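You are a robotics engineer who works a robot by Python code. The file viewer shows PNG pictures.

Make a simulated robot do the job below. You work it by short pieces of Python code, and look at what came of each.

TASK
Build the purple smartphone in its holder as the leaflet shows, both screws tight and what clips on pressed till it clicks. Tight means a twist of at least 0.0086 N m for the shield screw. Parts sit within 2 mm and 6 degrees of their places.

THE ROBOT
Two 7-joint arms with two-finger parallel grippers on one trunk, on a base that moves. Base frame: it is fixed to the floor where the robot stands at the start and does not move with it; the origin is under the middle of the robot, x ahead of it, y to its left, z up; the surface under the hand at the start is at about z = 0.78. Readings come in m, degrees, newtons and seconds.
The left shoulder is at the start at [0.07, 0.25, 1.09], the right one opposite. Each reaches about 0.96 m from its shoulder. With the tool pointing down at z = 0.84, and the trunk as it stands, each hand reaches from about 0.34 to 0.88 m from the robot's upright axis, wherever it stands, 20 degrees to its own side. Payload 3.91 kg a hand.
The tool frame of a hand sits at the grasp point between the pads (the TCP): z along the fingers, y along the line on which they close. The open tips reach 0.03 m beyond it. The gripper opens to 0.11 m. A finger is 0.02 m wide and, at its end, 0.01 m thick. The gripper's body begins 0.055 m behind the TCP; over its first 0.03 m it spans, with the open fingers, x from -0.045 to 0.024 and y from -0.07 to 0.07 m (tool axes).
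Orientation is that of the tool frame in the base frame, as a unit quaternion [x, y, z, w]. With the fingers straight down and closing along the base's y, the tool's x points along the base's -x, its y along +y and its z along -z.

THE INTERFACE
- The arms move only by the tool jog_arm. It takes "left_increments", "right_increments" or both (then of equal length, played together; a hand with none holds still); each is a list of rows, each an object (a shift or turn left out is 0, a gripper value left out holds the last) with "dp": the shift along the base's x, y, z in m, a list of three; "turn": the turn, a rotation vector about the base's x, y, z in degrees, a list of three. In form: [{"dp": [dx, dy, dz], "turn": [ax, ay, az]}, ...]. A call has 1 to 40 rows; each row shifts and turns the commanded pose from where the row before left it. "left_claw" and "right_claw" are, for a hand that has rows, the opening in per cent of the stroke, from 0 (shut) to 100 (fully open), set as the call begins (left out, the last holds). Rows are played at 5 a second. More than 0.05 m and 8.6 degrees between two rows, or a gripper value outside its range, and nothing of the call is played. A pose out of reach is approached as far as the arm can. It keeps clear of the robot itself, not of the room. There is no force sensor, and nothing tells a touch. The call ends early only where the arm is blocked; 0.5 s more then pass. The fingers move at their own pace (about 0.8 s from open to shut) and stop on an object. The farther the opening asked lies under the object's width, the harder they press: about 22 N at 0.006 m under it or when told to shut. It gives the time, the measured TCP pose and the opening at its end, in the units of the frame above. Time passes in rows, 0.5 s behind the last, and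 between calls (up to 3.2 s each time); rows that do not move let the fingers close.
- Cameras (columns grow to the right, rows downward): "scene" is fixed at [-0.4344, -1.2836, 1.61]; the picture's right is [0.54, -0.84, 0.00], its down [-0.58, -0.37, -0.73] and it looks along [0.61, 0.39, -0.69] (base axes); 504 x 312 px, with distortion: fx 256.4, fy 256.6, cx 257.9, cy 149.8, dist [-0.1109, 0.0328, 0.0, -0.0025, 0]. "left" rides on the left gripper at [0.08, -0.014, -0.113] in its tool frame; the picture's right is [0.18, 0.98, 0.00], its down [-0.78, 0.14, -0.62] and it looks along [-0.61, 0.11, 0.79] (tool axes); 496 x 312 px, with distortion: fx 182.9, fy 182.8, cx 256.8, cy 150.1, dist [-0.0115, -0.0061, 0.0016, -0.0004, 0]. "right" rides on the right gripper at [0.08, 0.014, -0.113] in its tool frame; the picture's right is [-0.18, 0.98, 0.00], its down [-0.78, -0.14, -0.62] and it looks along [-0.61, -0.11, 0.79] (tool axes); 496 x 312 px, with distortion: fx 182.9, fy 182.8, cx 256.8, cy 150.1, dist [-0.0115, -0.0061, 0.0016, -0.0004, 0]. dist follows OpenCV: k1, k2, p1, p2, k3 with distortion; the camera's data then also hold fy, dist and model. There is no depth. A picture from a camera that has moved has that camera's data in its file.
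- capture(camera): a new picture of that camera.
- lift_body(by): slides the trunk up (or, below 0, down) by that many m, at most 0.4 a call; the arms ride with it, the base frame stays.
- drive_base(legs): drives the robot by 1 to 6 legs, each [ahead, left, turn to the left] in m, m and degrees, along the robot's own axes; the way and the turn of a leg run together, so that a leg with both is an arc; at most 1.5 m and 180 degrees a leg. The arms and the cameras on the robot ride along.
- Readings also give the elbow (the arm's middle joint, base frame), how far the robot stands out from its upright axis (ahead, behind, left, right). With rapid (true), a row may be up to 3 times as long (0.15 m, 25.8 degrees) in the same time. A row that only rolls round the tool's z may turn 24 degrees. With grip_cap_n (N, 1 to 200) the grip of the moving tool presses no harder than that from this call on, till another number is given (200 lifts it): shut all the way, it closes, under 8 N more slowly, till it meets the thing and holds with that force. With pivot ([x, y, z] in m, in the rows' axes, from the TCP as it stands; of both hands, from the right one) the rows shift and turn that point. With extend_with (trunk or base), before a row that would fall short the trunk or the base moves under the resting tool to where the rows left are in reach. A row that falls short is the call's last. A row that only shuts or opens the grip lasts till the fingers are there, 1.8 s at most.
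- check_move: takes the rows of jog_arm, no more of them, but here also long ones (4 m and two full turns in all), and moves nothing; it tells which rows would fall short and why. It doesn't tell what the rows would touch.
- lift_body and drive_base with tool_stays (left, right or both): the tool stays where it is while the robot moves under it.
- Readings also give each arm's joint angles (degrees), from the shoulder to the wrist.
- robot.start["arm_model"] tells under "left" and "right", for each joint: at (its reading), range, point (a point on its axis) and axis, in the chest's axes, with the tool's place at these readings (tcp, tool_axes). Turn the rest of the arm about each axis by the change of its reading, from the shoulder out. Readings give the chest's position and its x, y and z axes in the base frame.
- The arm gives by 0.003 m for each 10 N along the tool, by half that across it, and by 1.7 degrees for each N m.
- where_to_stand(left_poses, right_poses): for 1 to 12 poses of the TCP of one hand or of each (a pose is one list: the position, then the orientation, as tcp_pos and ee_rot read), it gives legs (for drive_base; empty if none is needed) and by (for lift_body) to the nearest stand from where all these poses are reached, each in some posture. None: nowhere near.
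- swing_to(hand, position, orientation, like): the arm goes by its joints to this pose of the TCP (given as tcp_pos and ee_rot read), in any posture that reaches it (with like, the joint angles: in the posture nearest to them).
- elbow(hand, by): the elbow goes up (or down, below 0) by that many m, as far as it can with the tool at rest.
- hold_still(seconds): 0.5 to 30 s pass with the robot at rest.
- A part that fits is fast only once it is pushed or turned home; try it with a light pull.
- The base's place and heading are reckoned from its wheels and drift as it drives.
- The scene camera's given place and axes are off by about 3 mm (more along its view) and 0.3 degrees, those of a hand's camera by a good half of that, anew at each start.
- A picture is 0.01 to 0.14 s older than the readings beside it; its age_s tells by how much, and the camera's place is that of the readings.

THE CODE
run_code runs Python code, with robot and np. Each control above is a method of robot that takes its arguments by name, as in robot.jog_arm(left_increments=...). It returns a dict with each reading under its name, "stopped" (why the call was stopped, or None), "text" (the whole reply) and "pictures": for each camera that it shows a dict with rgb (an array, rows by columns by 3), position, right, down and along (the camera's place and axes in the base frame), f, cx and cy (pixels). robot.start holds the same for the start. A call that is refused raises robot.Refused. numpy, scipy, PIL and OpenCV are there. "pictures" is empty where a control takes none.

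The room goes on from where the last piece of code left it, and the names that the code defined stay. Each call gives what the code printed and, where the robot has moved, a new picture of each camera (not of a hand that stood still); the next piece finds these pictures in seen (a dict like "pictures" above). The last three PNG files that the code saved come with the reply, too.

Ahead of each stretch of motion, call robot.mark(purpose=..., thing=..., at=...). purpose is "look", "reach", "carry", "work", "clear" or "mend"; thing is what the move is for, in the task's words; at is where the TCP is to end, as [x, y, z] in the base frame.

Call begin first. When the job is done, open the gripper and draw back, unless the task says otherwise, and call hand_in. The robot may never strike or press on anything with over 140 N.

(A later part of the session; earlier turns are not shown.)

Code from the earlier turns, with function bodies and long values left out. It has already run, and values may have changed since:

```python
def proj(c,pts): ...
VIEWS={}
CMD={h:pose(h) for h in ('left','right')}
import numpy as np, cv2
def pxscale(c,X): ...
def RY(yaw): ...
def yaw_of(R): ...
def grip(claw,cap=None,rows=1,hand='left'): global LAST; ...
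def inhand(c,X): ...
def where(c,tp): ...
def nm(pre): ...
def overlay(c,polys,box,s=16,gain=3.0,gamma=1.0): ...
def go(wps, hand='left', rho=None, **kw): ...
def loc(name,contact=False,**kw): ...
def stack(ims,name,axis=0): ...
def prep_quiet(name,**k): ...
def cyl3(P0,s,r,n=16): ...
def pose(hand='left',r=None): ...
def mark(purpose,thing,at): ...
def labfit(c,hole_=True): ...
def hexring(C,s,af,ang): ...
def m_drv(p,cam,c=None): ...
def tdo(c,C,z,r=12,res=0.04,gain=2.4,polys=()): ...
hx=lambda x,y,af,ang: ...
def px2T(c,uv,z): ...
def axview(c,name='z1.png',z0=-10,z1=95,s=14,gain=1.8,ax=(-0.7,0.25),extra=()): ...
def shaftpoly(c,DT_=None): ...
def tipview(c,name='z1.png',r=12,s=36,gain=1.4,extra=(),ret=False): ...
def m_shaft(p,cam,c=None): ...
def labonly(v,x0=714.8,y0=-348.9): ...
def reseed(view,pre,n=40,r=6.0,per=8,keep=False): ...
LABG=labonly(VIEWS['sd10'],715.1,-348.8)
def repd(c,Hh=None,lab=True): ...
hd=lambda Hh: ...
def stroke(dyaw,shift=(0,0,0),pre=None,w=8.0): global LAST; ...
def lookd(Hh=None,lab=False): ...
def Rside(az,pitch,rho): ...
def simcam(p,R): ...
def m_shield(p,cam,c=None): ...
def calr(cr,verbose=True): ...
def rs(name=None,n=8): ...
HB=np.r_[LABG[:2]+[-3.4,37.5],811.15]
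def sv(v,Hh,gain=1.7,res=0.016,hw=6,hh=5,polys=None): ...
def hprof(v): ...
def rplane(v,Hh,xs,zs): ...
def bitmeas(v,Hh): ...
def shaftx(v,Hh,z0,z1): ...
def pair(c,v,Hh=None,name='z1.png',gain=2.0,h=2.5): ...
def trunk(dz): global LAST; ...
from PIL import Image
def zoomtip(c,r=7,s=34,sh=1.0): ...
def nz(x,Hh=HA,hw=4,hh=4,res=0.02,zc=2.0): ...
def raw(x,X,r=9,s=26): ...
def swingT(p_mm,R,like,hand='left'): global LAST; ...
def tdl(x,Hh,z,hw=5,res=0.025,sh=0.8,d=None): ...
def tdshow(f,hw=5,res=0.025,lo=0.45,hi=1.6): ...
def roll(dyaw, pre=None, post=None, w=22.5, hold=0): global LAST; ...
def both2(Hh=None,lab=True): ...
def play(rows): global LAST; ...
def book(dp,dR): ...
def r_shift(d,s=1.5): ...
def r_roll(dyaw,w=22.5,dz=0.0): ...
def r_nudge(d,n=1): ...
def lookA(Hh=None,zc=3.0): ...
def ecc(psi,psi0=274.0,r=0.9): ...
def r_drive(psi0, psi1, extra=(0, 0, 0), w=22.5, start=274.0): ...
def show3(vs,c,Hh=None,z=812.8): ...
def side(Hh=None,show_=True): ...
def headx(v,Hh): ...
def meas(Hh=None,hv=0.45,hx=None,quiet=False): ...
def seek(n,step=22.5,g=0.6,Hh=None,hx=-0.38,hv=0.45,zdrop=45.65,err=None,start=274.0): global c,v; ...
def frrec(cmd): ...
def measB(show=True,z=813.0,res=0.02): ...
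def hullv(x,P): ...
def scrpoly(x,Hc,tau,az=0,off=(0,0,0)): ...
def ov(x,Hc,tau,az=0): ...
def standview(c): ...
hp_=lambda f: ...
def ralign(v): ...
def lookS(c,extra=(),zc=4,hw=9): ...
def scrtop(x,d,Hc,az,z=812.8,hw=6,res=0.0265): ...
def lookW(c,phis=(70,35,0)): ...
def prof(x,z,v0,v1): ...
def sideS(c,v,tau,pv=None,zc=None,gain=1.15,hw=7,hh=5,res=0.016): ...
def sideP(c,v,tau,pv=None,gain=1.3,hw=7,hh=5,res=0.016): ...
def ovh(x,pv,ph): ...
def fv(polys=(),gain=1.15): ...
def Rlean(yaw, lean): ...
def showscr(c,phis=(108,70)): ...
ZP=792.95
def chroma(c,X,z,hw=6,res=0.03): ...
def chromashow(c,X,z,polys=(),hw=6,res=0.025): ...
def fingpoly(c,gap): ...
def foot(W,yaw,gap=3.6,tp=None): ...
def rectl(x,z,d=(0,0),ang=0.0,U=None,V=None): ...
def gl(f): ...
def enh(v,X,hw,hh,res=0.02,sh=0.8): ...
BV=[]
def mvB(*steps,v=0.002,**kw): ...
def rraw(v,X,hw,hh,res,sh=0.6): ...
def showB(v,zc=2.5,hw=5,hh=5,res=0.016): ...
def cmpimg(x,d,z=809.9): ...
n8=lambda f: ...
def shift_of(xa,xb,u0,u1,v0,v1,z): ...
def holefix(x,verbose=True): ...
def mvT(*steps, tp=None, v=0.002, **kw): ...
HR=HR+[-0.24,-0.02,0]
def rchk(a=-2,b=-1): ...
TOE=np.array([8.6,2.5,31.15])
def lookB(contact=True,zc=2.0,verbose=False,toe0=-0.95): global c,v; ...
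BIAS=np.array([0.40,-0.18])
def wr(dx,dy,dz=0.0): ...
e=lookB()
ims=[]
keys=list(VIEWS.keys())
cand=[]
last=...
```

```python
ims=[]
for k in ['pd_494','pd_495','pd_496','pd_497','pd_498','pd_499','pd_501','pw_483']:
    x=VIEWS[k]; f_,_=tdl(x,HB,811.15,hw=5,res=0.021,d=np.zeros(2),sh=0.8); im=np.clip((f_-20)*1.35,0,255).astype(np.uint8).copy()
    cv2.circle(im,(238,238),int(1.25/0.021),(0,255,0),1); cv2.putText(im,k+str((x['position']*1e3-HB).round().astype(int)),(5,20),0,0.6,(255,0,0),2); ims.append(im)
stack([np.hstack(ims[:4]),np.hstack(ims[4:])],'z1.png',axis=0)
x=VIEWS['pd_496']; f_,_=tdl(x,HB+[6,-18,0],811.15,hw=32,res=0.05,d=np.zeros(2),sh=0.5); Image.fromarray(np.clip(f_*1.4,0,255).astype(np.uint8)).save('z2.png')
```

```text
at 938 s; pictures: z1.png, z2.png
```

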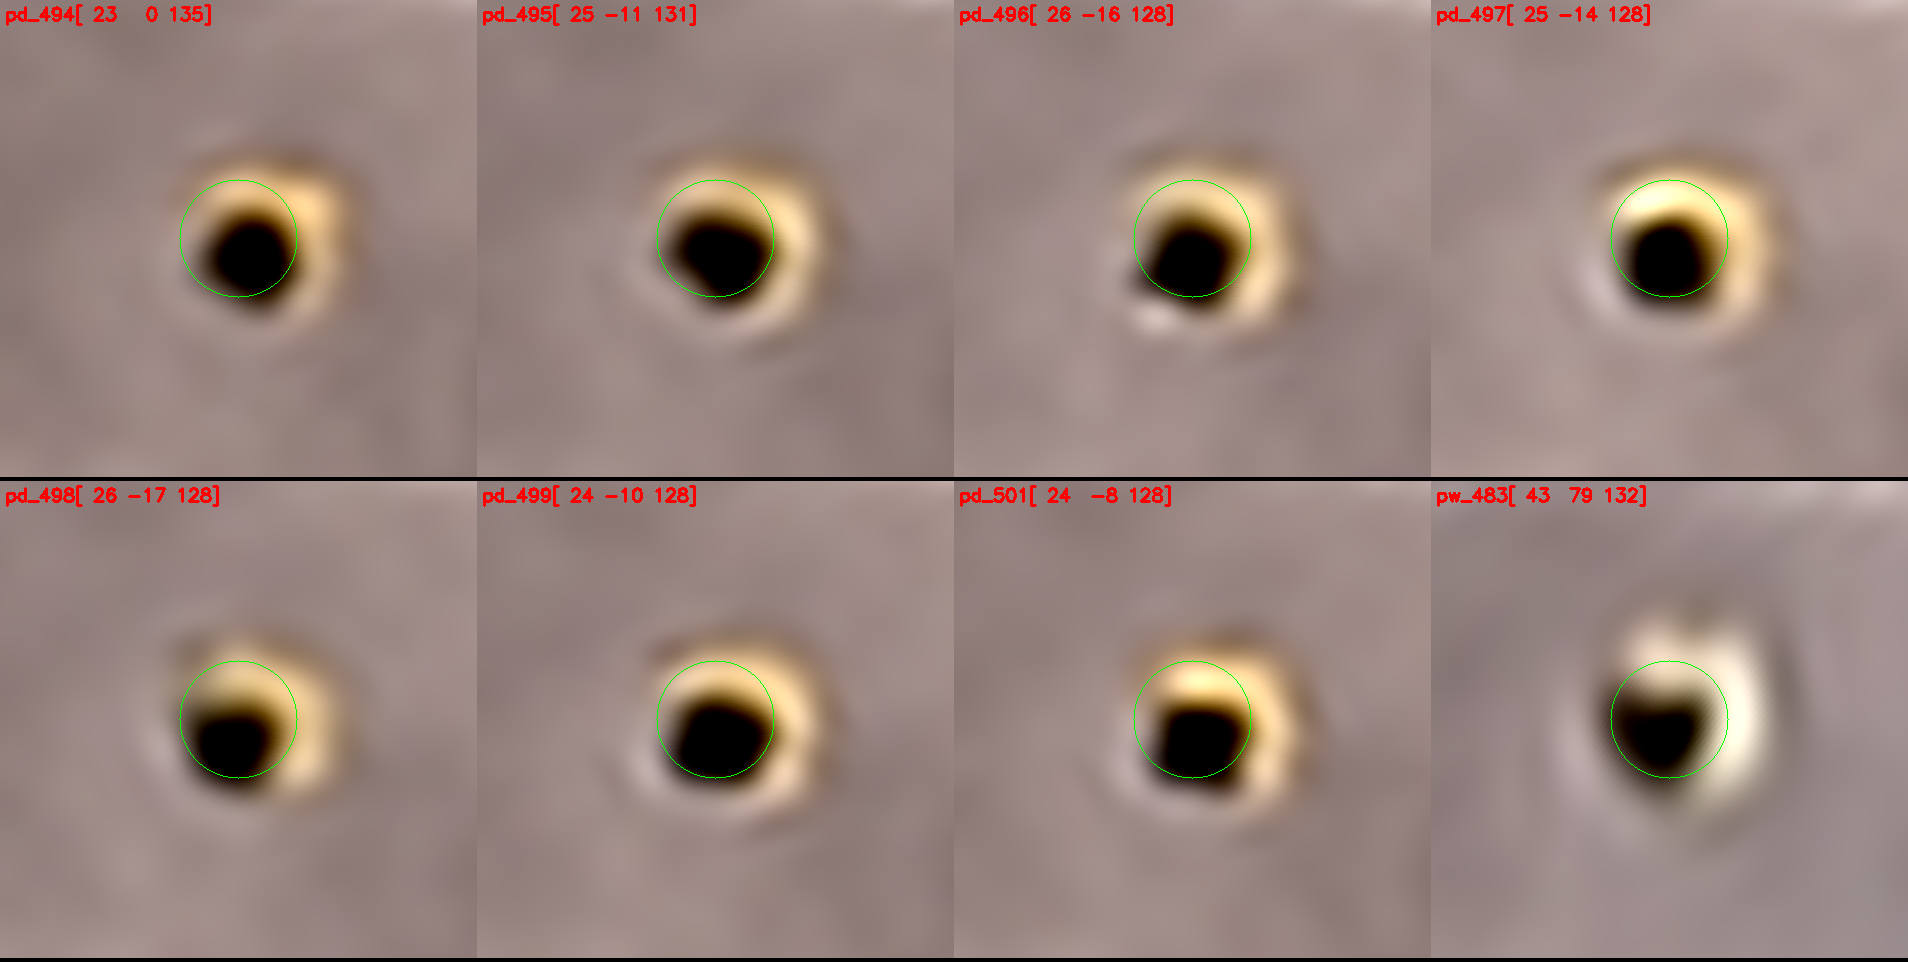

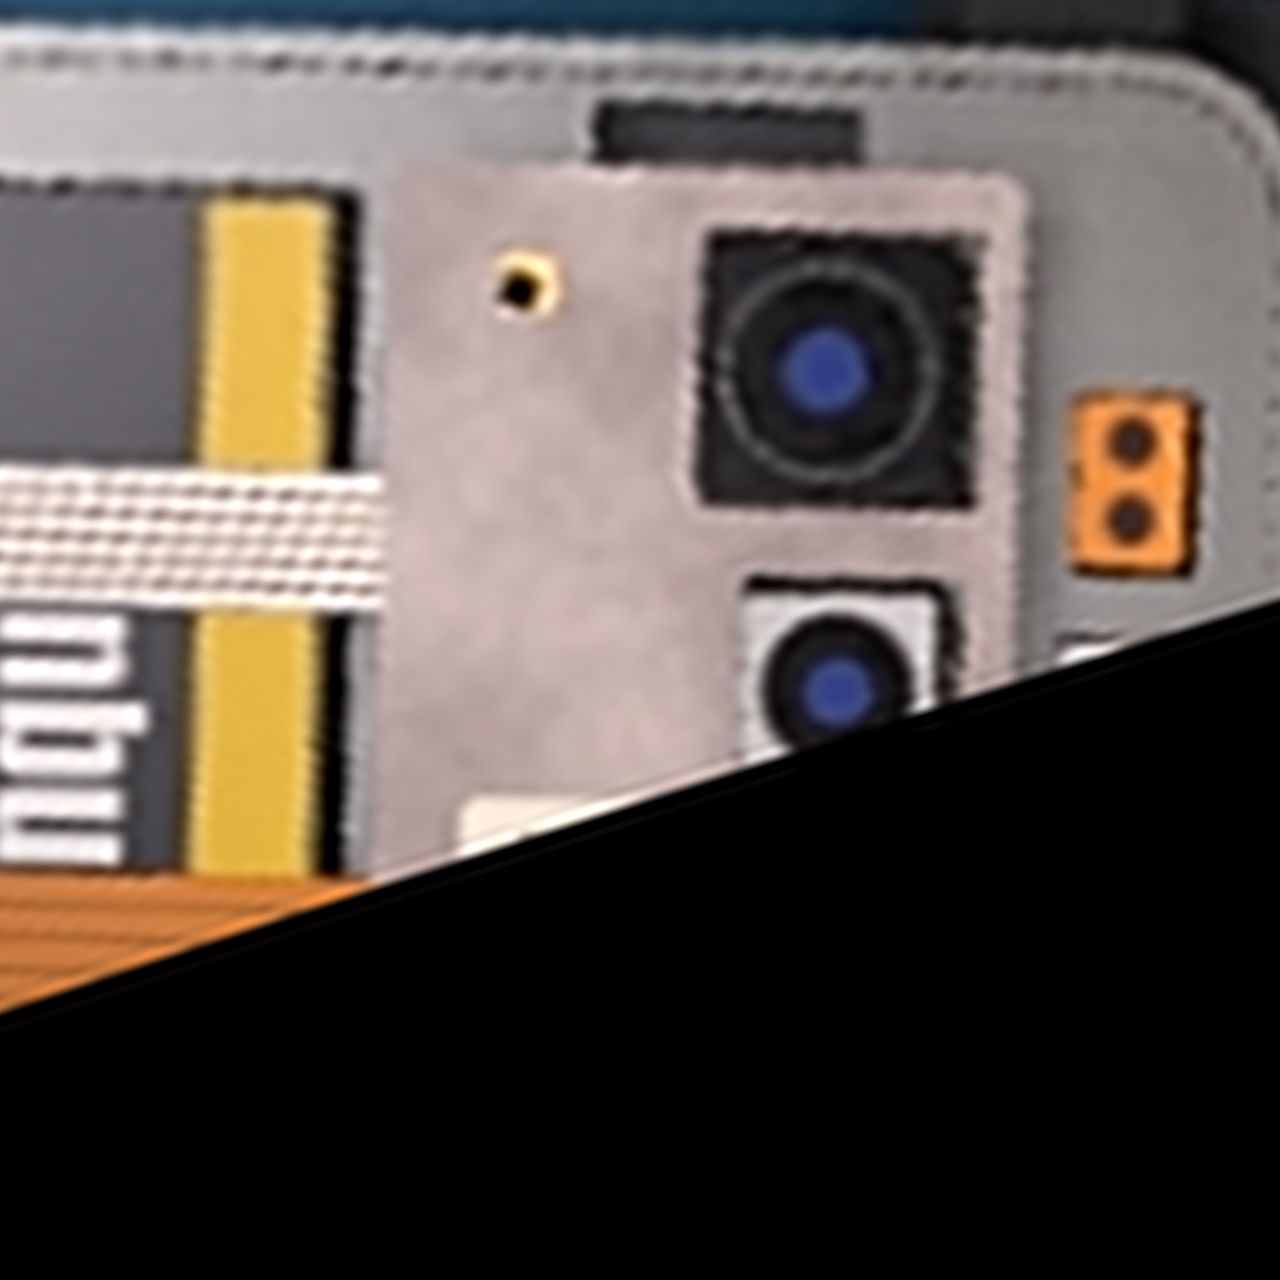

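```python
ims=[]
for cc in [BV[-3][0],BV[-2][0],BV[-1][0]]:
    uv=proj(cc,where(cc,[-6,0.25,28])*1e-3).round().astype(int).ravel(); r=10; box=(uv[0]-r,uv[1]-r,uv[0]+r,uv[1]+r)
    ims.append(overlay(cc,[(cyl3(where(cc,[-7.9,0.25,28.25]),cc['R'][:,2],2.15),(255,0,0))],box,s=30,gain=2.5,gamma=0.8))
stack(ims,'z1.png',axis=1)
ims=[]
for cc,vv,_,t in BV[-2:]:
    uv=proj(vv,(HR+[0,0,5])*1e-3).ravel().round().astype(int)
    ims.append(np.rot90(cv2.resize(np.clip((vv['f32'][uv[1]-8:uv[1]+9,uv[0]-9:uv[0]+9]-10)*2.6,0,255).astype(np.uint8),None,fx=44,fy=44,interpolation=cv2.INTER_NEAREST),-1).copy())
stack(ims,'z2.png',axis=1)
```

```text
at 938 s; pictures: z1.png, z2.png
```

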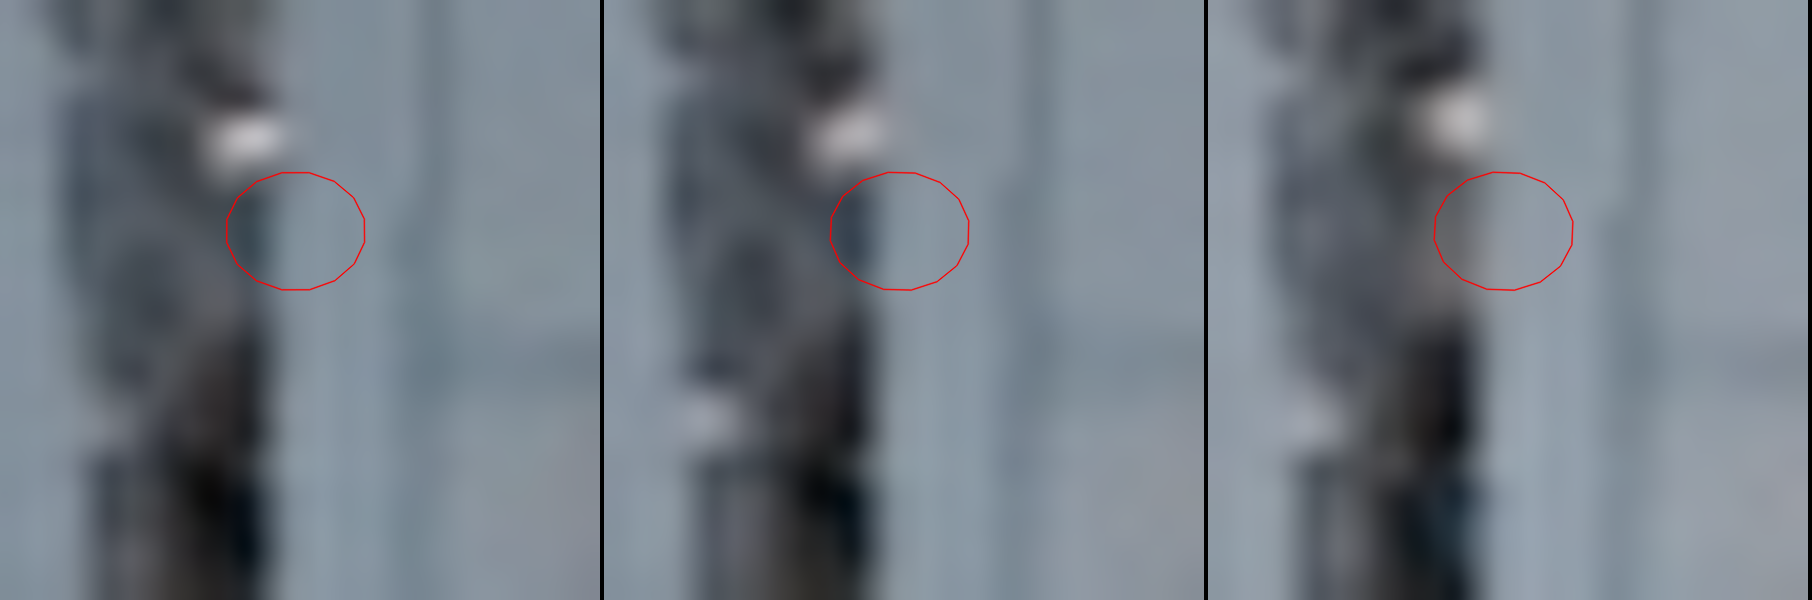

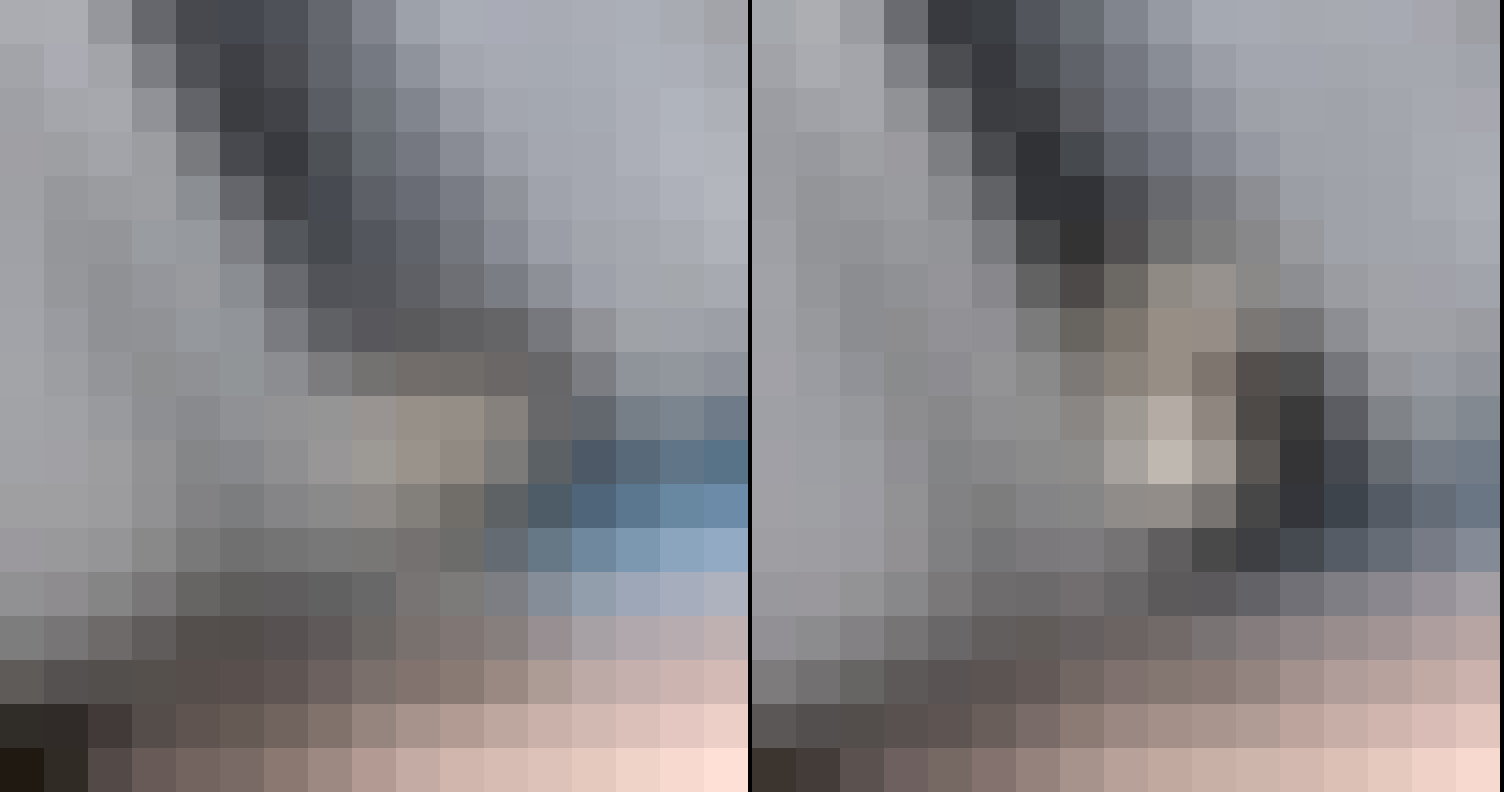

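```python
for i,k in enumerate(keys):
    x=VIEWS[k]
    if x.get('cam')=='left' and 'R' in x:
        p=x['p']*1e3
        if 690<p[0]<745 and (-372<p[1]<-348 or -322<p[1]<-300) and p[2]<860 and 215<i<575 and x['gap']<0.012: print(i,k,round(yaw_of(x['R'])),p.round(2),x['gap'],np.degrees(x['R'][:2,2]).round(1),np.round(x.get('off',[0,0,0]),2))
```

```text
219 press_91 -1 [ 718.14 -349.64  842.29] 0.0004 [-0.1 -0.2] [-0.26  0.75  1.18]
220 s_92 -1 [ 718.34 -349.79  842.2 ] 0.0004 [-0.1 -0.2] [-0.37 -0.05  1.1 ]
221 s_93 -1 [ 718.12 -349.3   842.29] 0.0004 [-0.1 -0.2] [-0.48 -0.41  1.17]
222 sh7 -1 [ 705.81 -371.86  852.74] 0.0101 [-0.3 -0. ] [-0.43 -0.7  -1.12]
240 d_97 90 [ 729.66 -359.32  847.92] 0.0043 [-0.1 -0. ] [0.3  0.32 0.53]
242 s_98 90 [ 729.52 -360.21  846.05] 0.0043 [-0.2 -0.1] [ 0.59 -0.34  0.63]
244 s_99 90 [ 729.44 -358.5   845.43] 0.0043 [-0.2 -0.1] [0.79 0.93 0.3 ]
245 s_100 90 [ 728.37 -359.54  845.37] 0.0043 [-0.1 -0.1] [-0.25  0.55 -0.16]
246 s_101 90 [ 728.61 -360.62  845.44] 0.0043 [-0.2 -0.1] [-0.28 -0.59 -0.33]
247 s_102 90 [ 728.79 -360.39  845.58] 0.0043 [-0.1 -0. ] [-0.24 -1.   -0.23]
248 s_103 90 [ 728.82 -360.36  845.63] 0.0043 [-0.2 -0. ] [-0.26 -1.17 -0.23]
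249 s_104 90 [ 729.73 -358.42  845.94] 0.0043 [-0.1 -0.1] [0.53 0.25 0.08]
250 s_105 90 [ 728.94 -359.11  846.2 ] 0.0043 [-0.2 -0. ] [0.23 0.65 0.21]
251 s_106 90 [ 728.86 -359.2   846.25] 0.0043 [-0.1 -0. ] [0.04 0.62 0.29]
252 s_107 90 [ 728.88 -359.21  846.25] 0.0043 [-0.1 -0. ] [-0.09  0.6   0.31]
253 s_108 90 [ 729.68 -359.27  846.25] 0.0043 [-0.2 -0.1] [0.61 0.49 0.25]
254 s_109 90 [ 729.28 -359.77  846.42] 0.0043 [-0.2 -0.1] [0.65 0.03 0.35]
255 s_110 90 [ 729.   -359.96  846.54] 0.0043 [-0.2 -0.1] [ 0.44 -0.38  0.37]
256 s_111 90 [ 728.68 -359.07  845.7 ] 0.0043 [-0.2 -0.1] [-0.05  0.26 -0.51]
257 s_112 90 [ 729.03 -359.87  846.81] 0.0043 [-0.2 -0.1] [ 0.12 -0.18  0.65]
258 t_113 90 [ 729.19 -359.46  845.64] 0.0043 [-0.1 -0.1] [0.28 0.24 0.77]
260 s_114 90 [ 729.18 -360.32  843.68] 0.0043 [-0.3 -0.1] [ 0.27 -0.63  0.61]
262 s_115 90 [ 729.17 -360.14  842.96] 0.0043 [-0.2 -0.1] [ 0.26 -1.04  0.59]
264 se2 90 [ 728.83 -360.51  843.04] 0.0103 [-0.3 -0.1] [-0.08 -1.42  0.67]
554 in2 176 [ 705.54 -310.18  846.24] 0.0042 [ 0.  -0.1] [-0.97  0.8   0.47]
555 s_262 176 [ 705.   -310.71  847.62] 0.0042 [ 0. -0.] [-1.08  0.71  1.68]
556 in3 176 [ 704.86 -310.52  845.33] 0.0042 [-0.  -0.1] [-1.22  0.7   0.96]
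557 in4 176 [ 705.04 -311.05  844.05] 0.0042 [-0. -0.] [-1.14  0.34  0.98]
558 in5 176 [ 705.78 -311.16  843.66] 0.0043 [ 0. -0.] [-0.35  0.13  1.79]
559 in6 176 [ 704.84 -310.73  842.32] 0.0041 [ 0.1 -0.1] [-0.58  0.26  0.44]
560 in7 176 [ 703.29 -311.29  859.53] 0.0083 [-0.  -0.1] [-2.13 -0.3  -0.34]
at 938 s; pictures: none, as the robot has not moved
```

```python
HBO=HB+[-0.04,-0.38,0]   # the brass bore
PH_=np.array([-8.5,0.25,29.8]); YP=104.0
p0,R0=CMD['left']; h0=p0*1e3+R0@PH_
seq=[(h0+[0,0,5],R0,0.005),(np.array([712,-309,826.]),Rlean(-35,-4),0.02),(np.array([712,-304,832.]),Rlean(-5,0),0.02),(np.array([712,-295,833.]),Rlean(30,8),0.02),(np.array([712,-280,830.]),Rlean(60,20),0.02),(np.array([711.5,-264,822.]),Rlean(85,36),0.02),(np.array([711,-254,810.]),Rlean(100,51),0.02),(np.array([711,-252,800.5]),Rlean(YP,58),0.006)]
wps=[((h-R_@PH_)*1e-3,R_,v_) for h,R_,v_ in seq]
mark('mend','screw B: lay it down to grip it anew',wps[-1][0]-[0,0,0.005])
x=go(wps,check=True,wmax=8.3)
if 'every row' in x['text']:
    go(wps,wmax=8.3,rho=None)
    c=loc(nm('lp'),n=6); print('PH',where(c,PH_).round(2),'by reading',(pose('left')[0]*1e3+pose('left')[1]@PH_).round(2))
```

```text
26 every row is in reach
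t=944.3 p [ 0.706  -0.233   0.8214] err mm [-0.2 -1.2 -2.1] deg [ 0.03 -0.08 -0.56] gap 0.004 q [63.0, 68.9, -82.9, 111.3, -53.9, 34.4, -64.9]
pose [ 705.2  -233.05  821.19] sd [0.16 0.11 0.16] n 63 rms px 0.43 d_read [-1.21 -0.46 -0.6  -0.15 -0.3  -0.08] bad [('Aphone4', [-0.8, 0.6]), ('Afped3', [-0.9, -0.3]), ('Afped5', [-0.7, -0.4]), ('Bphone1', [0.9, -0.3]), ('Cphone2', [-0.2, 0.9]), ('Cmid1', [-0.1, 1.4]), ('Cshield1', [0.9, 0.0]), ('Ccover4', [0.7, -0.3]), ('Dfped1', [-0.9, -0.5]), ('Ephone1', [-0.7, 0.8]), ('Ephone6', [-0.0, 0.7]), ('Gshield6', [-0.0, -0.9]), ('Gphone8', [-0.5, 0.7]), ('Gfped1', [-0.0, -0.8])]
  act-cmd [-1.02 -1.26 -2.31] deg [-0.17 -0.38 -0.57] yaw 102.90 tool z [ 0.2005 -0.8264 -0.5261] TIP [ 711.21 -257.84  805.41]
  off-mean [-0.4  -0.57 -0.61]
PH [ 709.93 -253.37  798.29] by reading [ 710.65 -253.21  798.4 ]
at 944 s; pictures: scene, left
```

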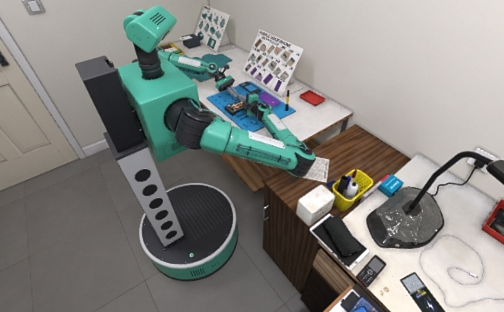

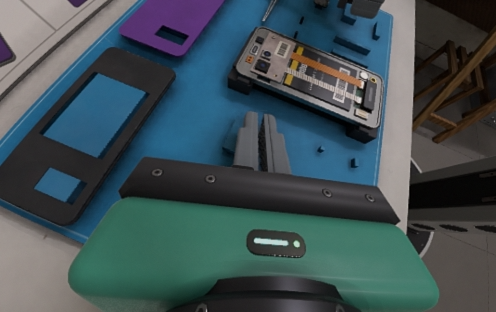

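```python
p0,R0=CMD['left']
go([(p0+[0.0007,0,-0.0031],None,0.002)],quiet=True)
c=loc(nm('lp'),n=4,contact=True); print('PH',where(c,PH_).round(2))
grip(5.8,200,rows=1)
grip(11.5,200,rows=1)
c=loc(nm('lp'),n=12,contact=True); print('PH',where(c,PH_).round(2))
SB=where(c,[-10.4,0.25,26.5]); SB[2]=ZP+2.2; print(SB)
stack([chromashow(c,SB-[0,1.5,0],SB[2],scrpoly(c,SB,70,284)+fingpoly(c,12.6),hw=10,res=0.035)],'z1.png',axis=0)
```

```text
pose [ 705.56 -232.79  817.91] sd [0.17 0.12 0.16] n 60 rms px 0.43 d_read [ 0.19 -0.18 -1.19 -0.19 -0.35 -0.21] bad [('Afped4', [-1.0, 0.3]), ('Bphone1', [1.0, -0.2]), ('Bfped5', [0.2, -0.7]), ('Cphone2', [-0.2, 0.8]), ('Cmid1', [-0.2, 1.4]), ('Cshield1', [0.9, -0.2]), ('Ephone1', [-0.8, 0.7]), ('Ephone6', [-0.1, 0.7]), ('Gphone6', [-0.7, 0.4]), ('Gshield5', [0.2, -1.0]), ('Gshield6', [-0.2, -0.8]), ('Gphone8', [-0.6, 0.7]), ('Gfped1', [-0.2, -0.7])]
  act-cmd [-0.34  0.26 -0.18] deg [-0.06 -0.01  0.01] yaw 102.92 tool z [ 0.2006 -0.827  -0.5252] TIP [ 711.57 -257.6   802.16]
  off-mean [-0.74 -0.18 -0.63]
PH [ 710.29 -253.14  795.03]
t=945.5 gap 0.0062 None
t=946.1 gap 0.0129 None
pose [ 706.42 -232.58  817.83] sd [0.16 0.11 0.16] n 60 rms px 0.42 d_read [ 0.23 -0.37 -1.41 -0.2  -0.28 -0.1 ] bad [('Afped3', [-1.1, -0.4]), ('Afped5', [0.5, 0.7]), ('Bphone1', [1.1, -0.2]), ('Bpost2', [0.1, -0.7]), ('Cphone2', [-0.1, 0.9]), ('Cmid1', [-0.1, 1.4]), ('Cshield1', [0.7, 0.1]), ('Ephone6', [0.0, 0.7]), ('Gshield6', [0.1, -0.9]), ('Gphone8', [-0.6, 0.7]), ('Gfped1', [-0.1, -0.9]), ('Gcover6', [-1.0, -0.3])]
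  act-cmd [ 0.86  0.2  -0.08] deg [-0.41 -0.01  0.11] yaw 103.16 tool z [ 0.2023 -0.8303 -0.5193] TIP [ 712.48 -257.49  802.26]
  off-mean [ 0.12  0.02 -0.71]
PH [ 711.2  -253.09  795.1 ]
[ 710.30384132 -249.38690481  795.15      ]
at 946 s; pictures: scene, left, z1.png
```

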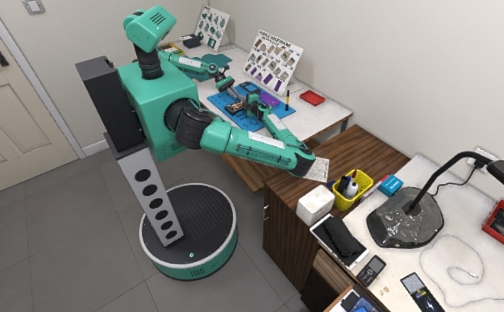

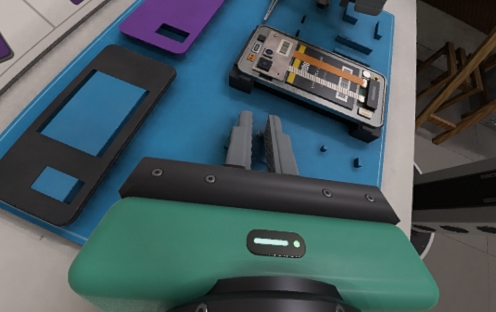

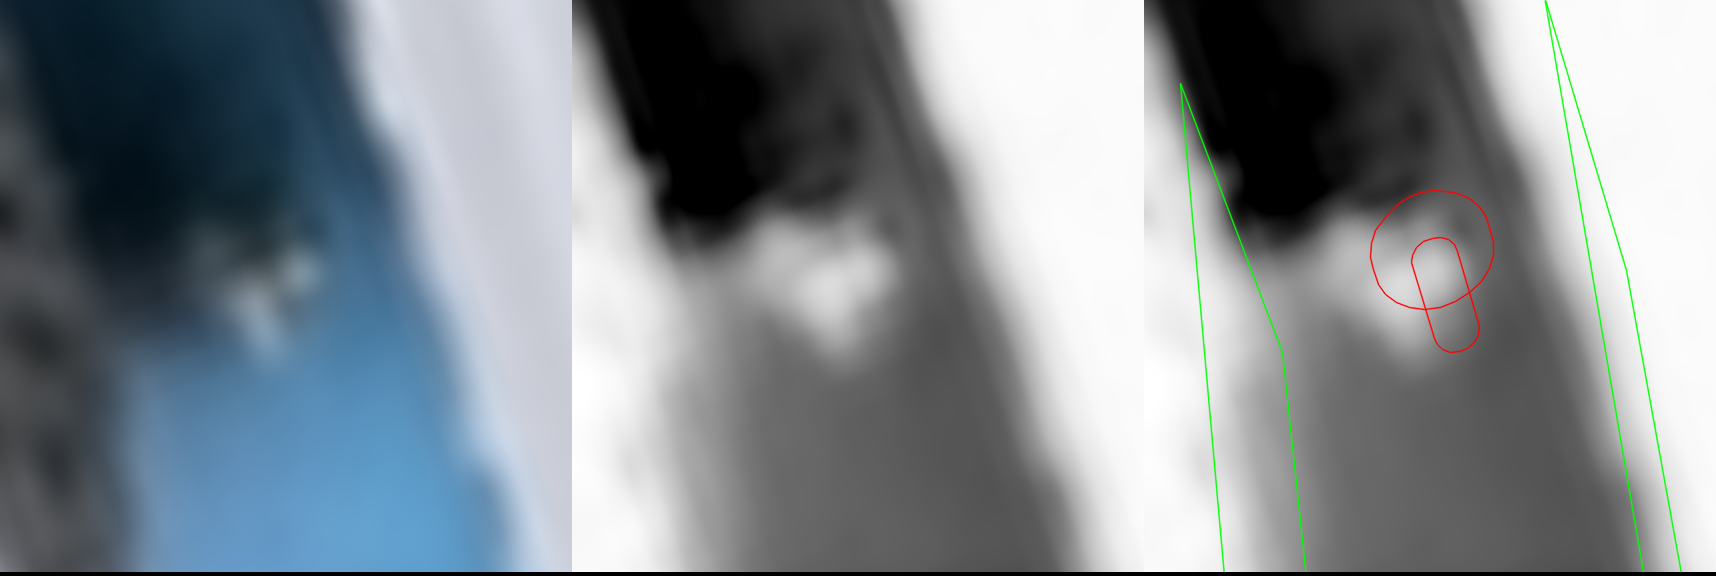

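```python
SB=np.array([709.5,-249.6,ZP+2.2]); PH2=np.array([-8.0,0.25,30.15]); print(inhand(c,SB).round(2))
R_=Rlean(97,58.5); p0,R0=CMD['left']
go([((SB+[0,0,1.0]-R_@PH2)*1e-3,R_,0.002)],quiet=True,wmax=3)
c=loc(nm('lp'),n=12); print('screw in hand',inhand(c,SB).round(2),'PH',where(c,PH_).round(2))
stack([chromashow(c,SB-[0,1.5,0],SB[2],scrpoly(c,SB,70,277)+fingpoly(c,12.6),hw=8,res=0.028)],'z1.png',axis=0)
```

```text
[-10.42   1.08  26.53]
pose [ 706.65 -228.8   819.03] sd [0.16 0.12 0.18] n 55 rms px 0.42 d_read [ 0.25 -0.91 -2.3  -0.15 -0.36 -0.03] bad [('Afped3', [-0.8, -0.2]), ('Afped5', [0.7, 0.7]), ('Bphone1', [0.9, -0.3]), ('Cphone2', [-0.1, 0.8]), ('Cmid1', [0.1, 1.4]), ('Cshield1', [0.9, -0.1]), ('Ccover4', [0.7, -0.3]), ('Dfped1', [-0.8, -0.5]), ('Gshield6', [-0.1, -0.9]), ('Gphone8', [-1.0, 0.9]), ('Gfped1', [0.1, -0.8]), ('Gcover6', [-0.8, -0.3])]
  act-cmd [-0.48 -0.6   0.3 ] deg [ 0.29 -0.07  0.07] yaw 96.90 tool z [ 0.1056 -0.8435 -0.5267] TIP [ 709.82 -254.11  803.23]
  off-mean [-0.36 -0.58 -0.4 ]
screw in hand [-9.24 -0.23 30.42] PH [ 709.01 -249.52  796.11]
at 947 s; pictures: scene, left, z1.png
```

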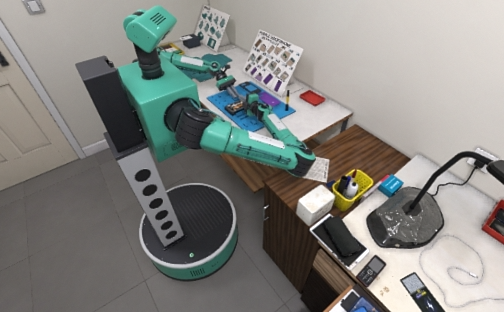

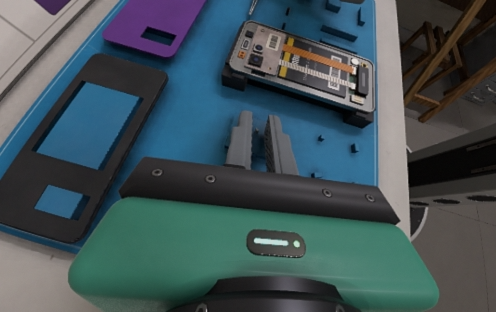

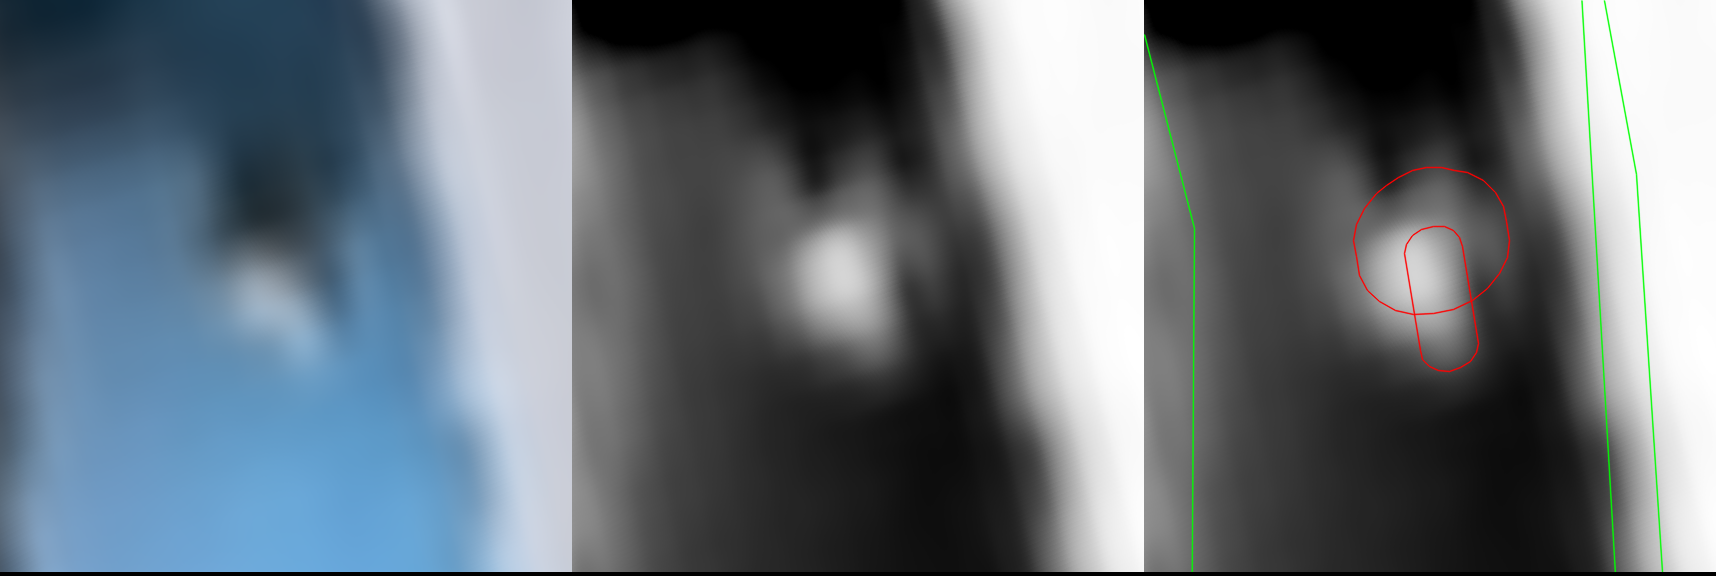

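```python
SB=np.array([709.3,-249.6,ZP+2.2])
R_=Rlean(100,58.3)
go([((SB+[0,0,-0.3]-R_@PH2)*1e-3,R_,0.002)],quiet=True,wmax=3)
c=loc(nm('lp'),n=12,contact=True); print('screw in hand',inhand(c,SB).round(2),'PH',where(c,PH_).round(2))
stack([chromashow(c,SB-[0,1.5,0],SB[2],scrpoly(c,SB,70,280)+fingpoly(c,12.6),hw=8,res=0.028)],'z1.png',axis=0)
```

```text
pose [ 704.95 -228.28  818.24] sd [0.17 0.12 0.16] n 57 rms px 0.43 d_read [ 0.69 -0.94 -1.44 -0.12 -0.34 -0.11] bad [('ped2', [0.7, -0.2]), ('Bphone1', [0.8, -0.4]), ('Cphone2', [-0.1, 0.9]), ('Cmid1', [-0.0, 1.4]), ('Cshield1', [0.7, -0.5]), ('Dfped1', [-0.9, -0.7]), ('Ephone1', [-0.8, 0.8]), ('Ephone3', [-0.1, 0.8]), ('Gshield5', [-0.1, -0.7]), ('Gshield6', [-0.2, -0.8]), ('Gphone8', [-0.8, 0.9]), ('Gcover6', [-0.9, -0.3])]
  act-cmd [-0.88  0.16  0.74] deg [0.   0.04 0.17] yaw 100.23 tool z [ 0.1498 -0.8374 -0.5256] TIP [ 709.44 -253.4   802.47]
  off-mean [-1.23 -0.28  0.4 ]
screw in hand [-8.21 -0.54 30.64] PH [ 708.37 -248.88  795.34]
at 948 s; pictures: scene, left, z1.png
```

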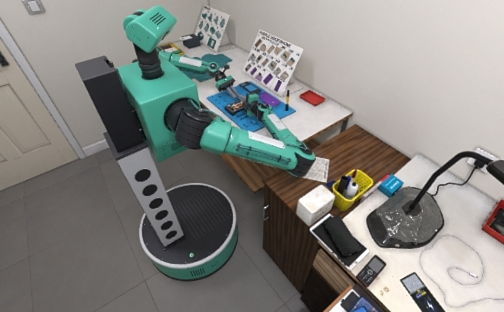

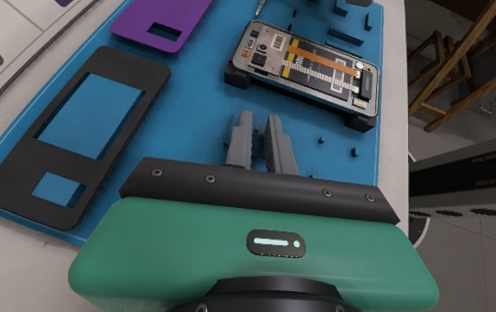

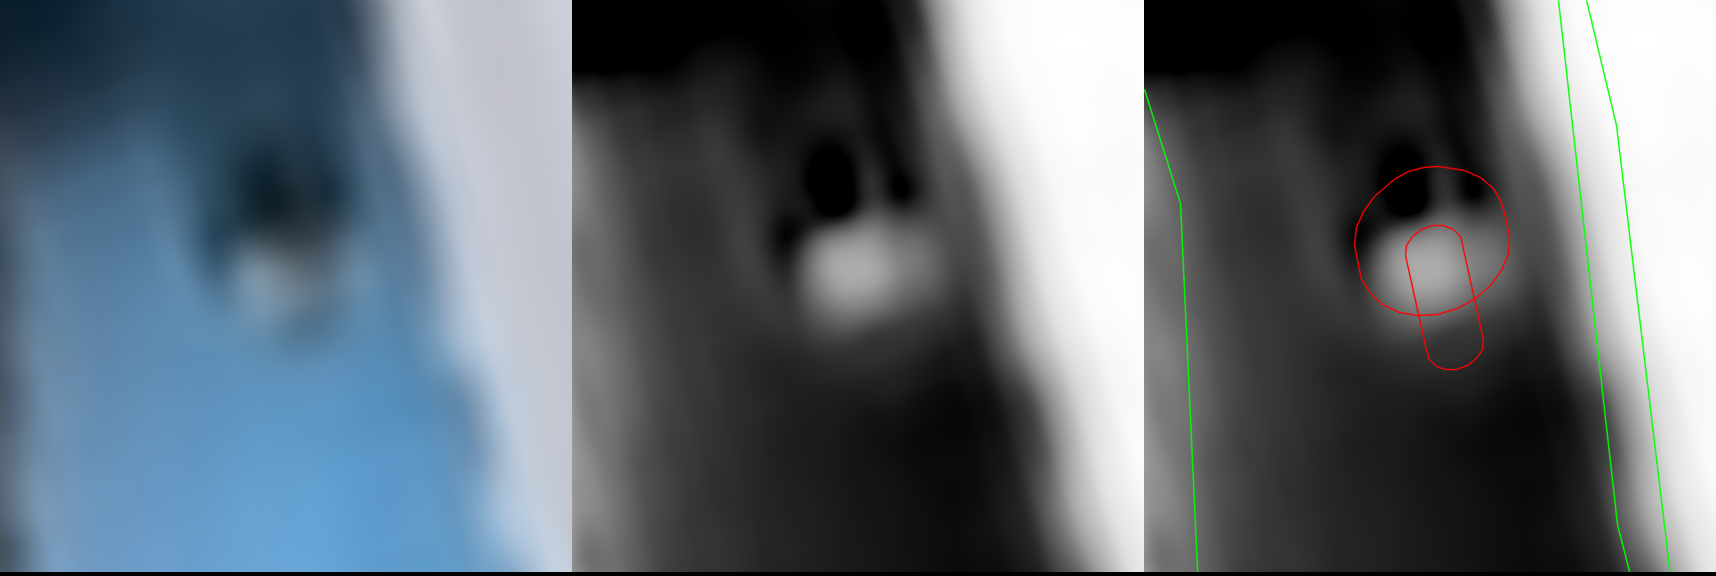

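```python
SB=np.array([709.25,-249.45,ZP+2.2])
for i in range(3):
    h=inhand(c,SB); d=c['R']@(h-PH2); d[2]=0
    if abs(h[1]-0.25)<0.3 and abs(h[2]-30.15)<0.35: break
    p0,R0=CMD['left']; go([(p0+d*1e-3*0.6,None,0.002)],quiet=True)
    c=prep_quiet(nm('lp'),contact=True); print('screw in hand',inhand(c,SB).round(2),'PH',where(c,PH_).round(2),c['off'].round(2))
stack([chromashow(c,SB-[0,1.5,0],SB[2],scrpoly(c,SB,70,280)+fingpoly(c,12.6),hw=8,res=0.028)],'z1.png',axis=0)
```

```text
screw in hand [-8.16 -0.25 30.23] PH [ 708.66 -249.    795.09] [-1.41 -0.4   0.15]
screw in hand [-8.24 -0.01 30.19] PH [ 708.91 -249.03  795.14] [-1.47 -0.49  0.2 ]
at 948 s; pictures: scene, z1.png
```

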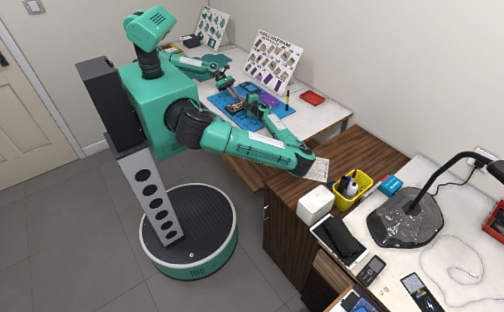

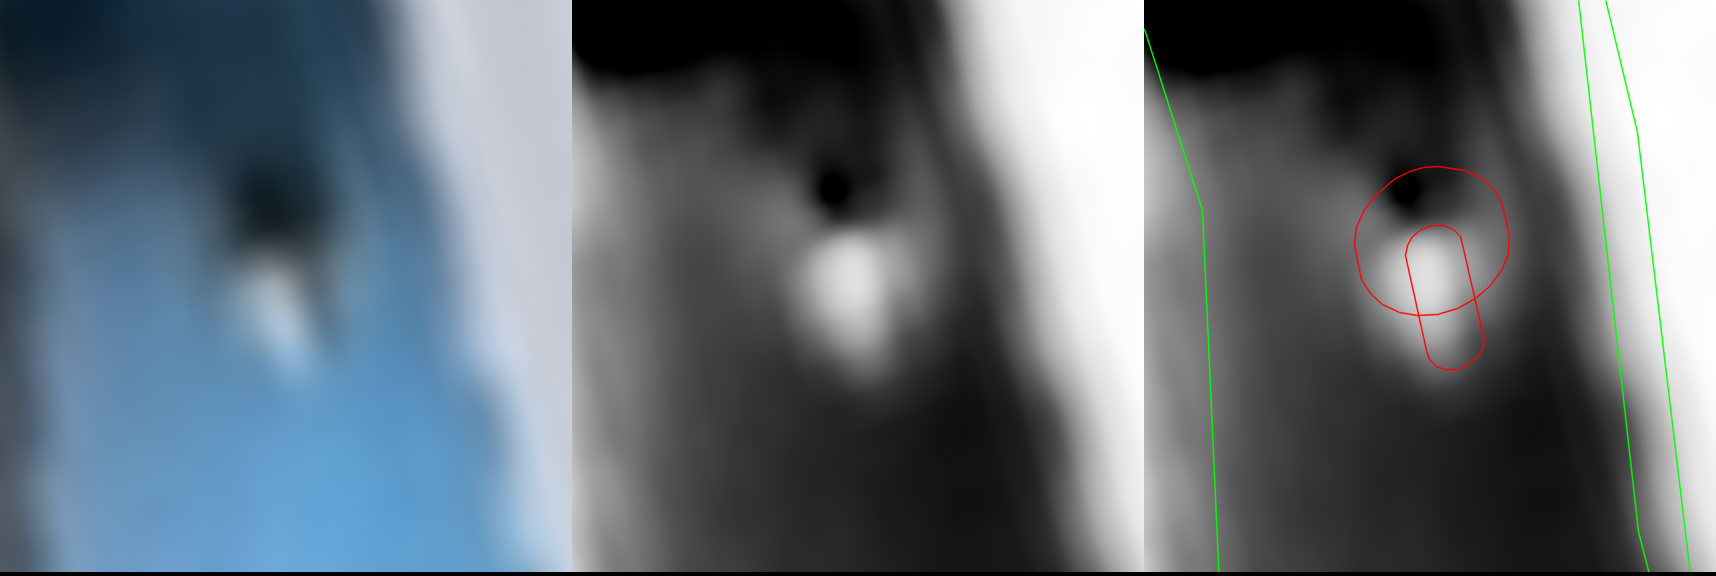

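```python
mark('reach','screw B',CMD['left'][0])
grip(2.0,200,rows=2)
c=prep_quiet(nm('lp'),contact=True); print('screw in hand',inhand(c,SB).round(2),'PH',where(c,PH_).round(2),c['off'].round(2))
stack([chromashow(c,SB-[0,1.5,0],SB[2],scrpoly(c,SB,70,280)+fingpoly(c,3.9),hw=8,res=0.028)],'z1.png',axis=0)
```

```text
t=949.7 gap 0.0039 None
screw in hand [-8.34  0.84 30.1 ] PH [ 709.77 -249.01  795.18] [-0.62 -0.57  0.33]
at 950 s; pictures: scene, left, z1.png
```

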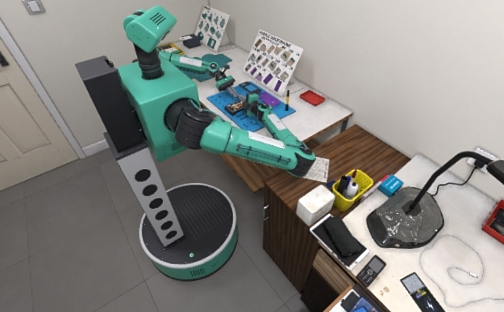

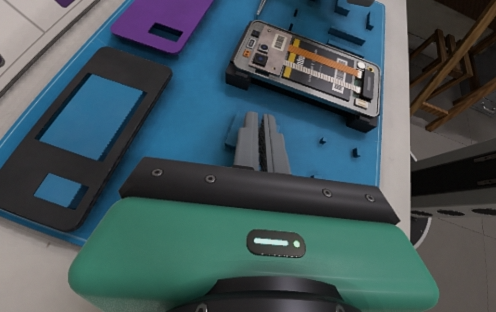

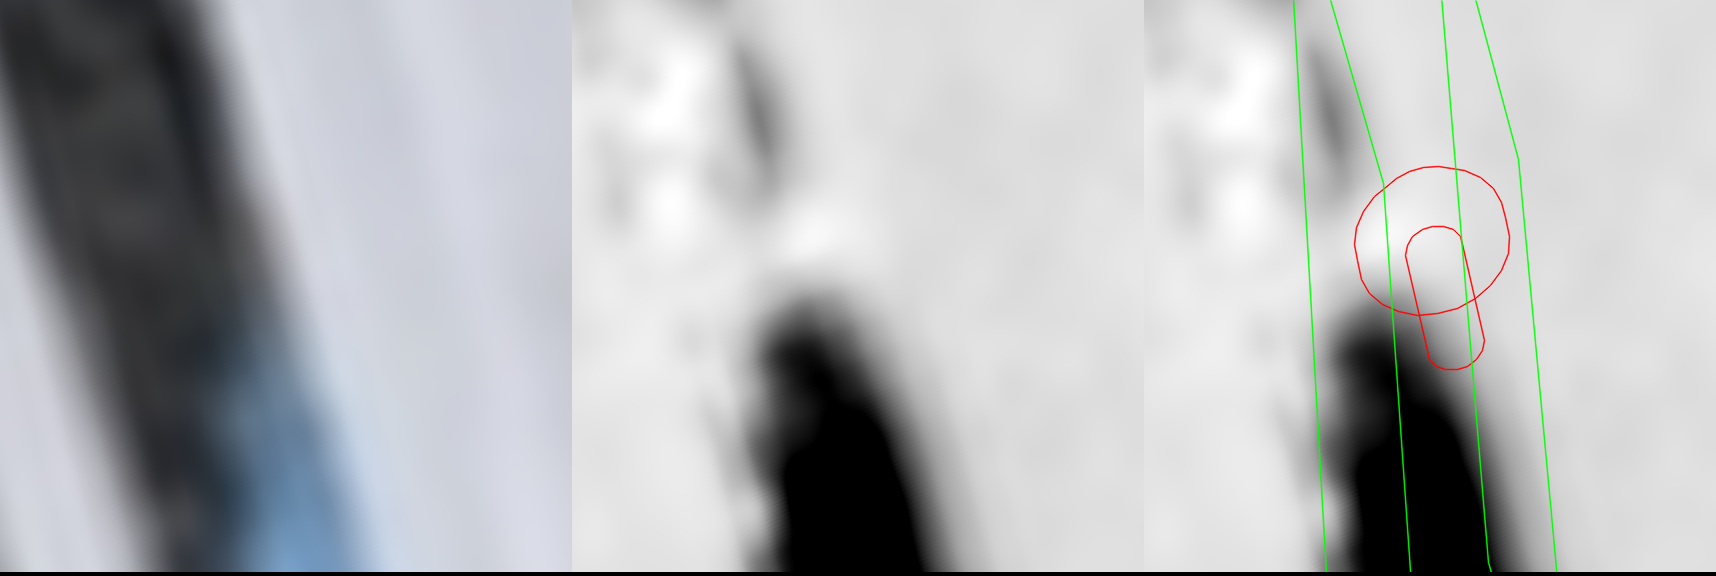

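```python
PH_=np.array([-7.8,0.25,29.9]); PV=PH_.copy()
p0,R0=CMD['left']; h0=p0*1e3+R0@PH_
seq=[(h0+[0,0,3],R0,0.003),(h0+[0,0,16],R0,0.008),(np.array([711,-262,828.]),Rlean(99.5,44),0.03),(np.array([713,-295,846.]),Rlean(99,26),0.03),(np.array([717,-345,864.]),Rlean(98,9),0.03),(np.array([720,-395,871.]),RY(97.3),0.03),(np.array([721,-416,871.5]),RY(97.3),0.015)]
wps=[((h-R_@PH_)*1e-3,R_,v_) for h,R_,v_ in seq]
mark('look','screw B',wps[-1][0])
go(wps,wmax=8.3,rho=None)
c=prep_quiet(nm('s')); v=rs(n=12); t_,q_=ralign(v); print(t_,q_); cF,vF=c,v
def closeup(c,v,dz=0.0):
    X=where(c,PV)+[0,0,dz]; f_=rraw(v,X,7,5,0.01,sh=1.0); im=(np.clip(f_/200,0,1)**0.7*255).astype(np.uint8).copy()
    for k in range(-6,7): cv2.line(im,(700+k*100,0),(700+k*100,20 if k else 50),(255,0,0),1); cv2.line(im,(700+k*100,1000),(700+k*100,980 if k else 950),(255,0,0),1)
    for k in range(-4,5): cv2.line(im,(0,500+k*100),(20 if k else 50,500+k*100),(255,0,0),1)
    stack([im],'z1.png',axis=0)
closeup(c,v,-0.5)
```

```text
t=953.7 p [ 0.7247 -0.4223  0.9021] err mm [2.4 1.4 0.7] deg [0.21 0.55 0.11] gap 0.0041 q [95.6, 23.4, -96.6, 99.9, -85.4, 85.0, -5.5]
[-0.31080244  0.0036431 ] 0.9851437
at 954 s; pictures: scene, left, z1.png
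```

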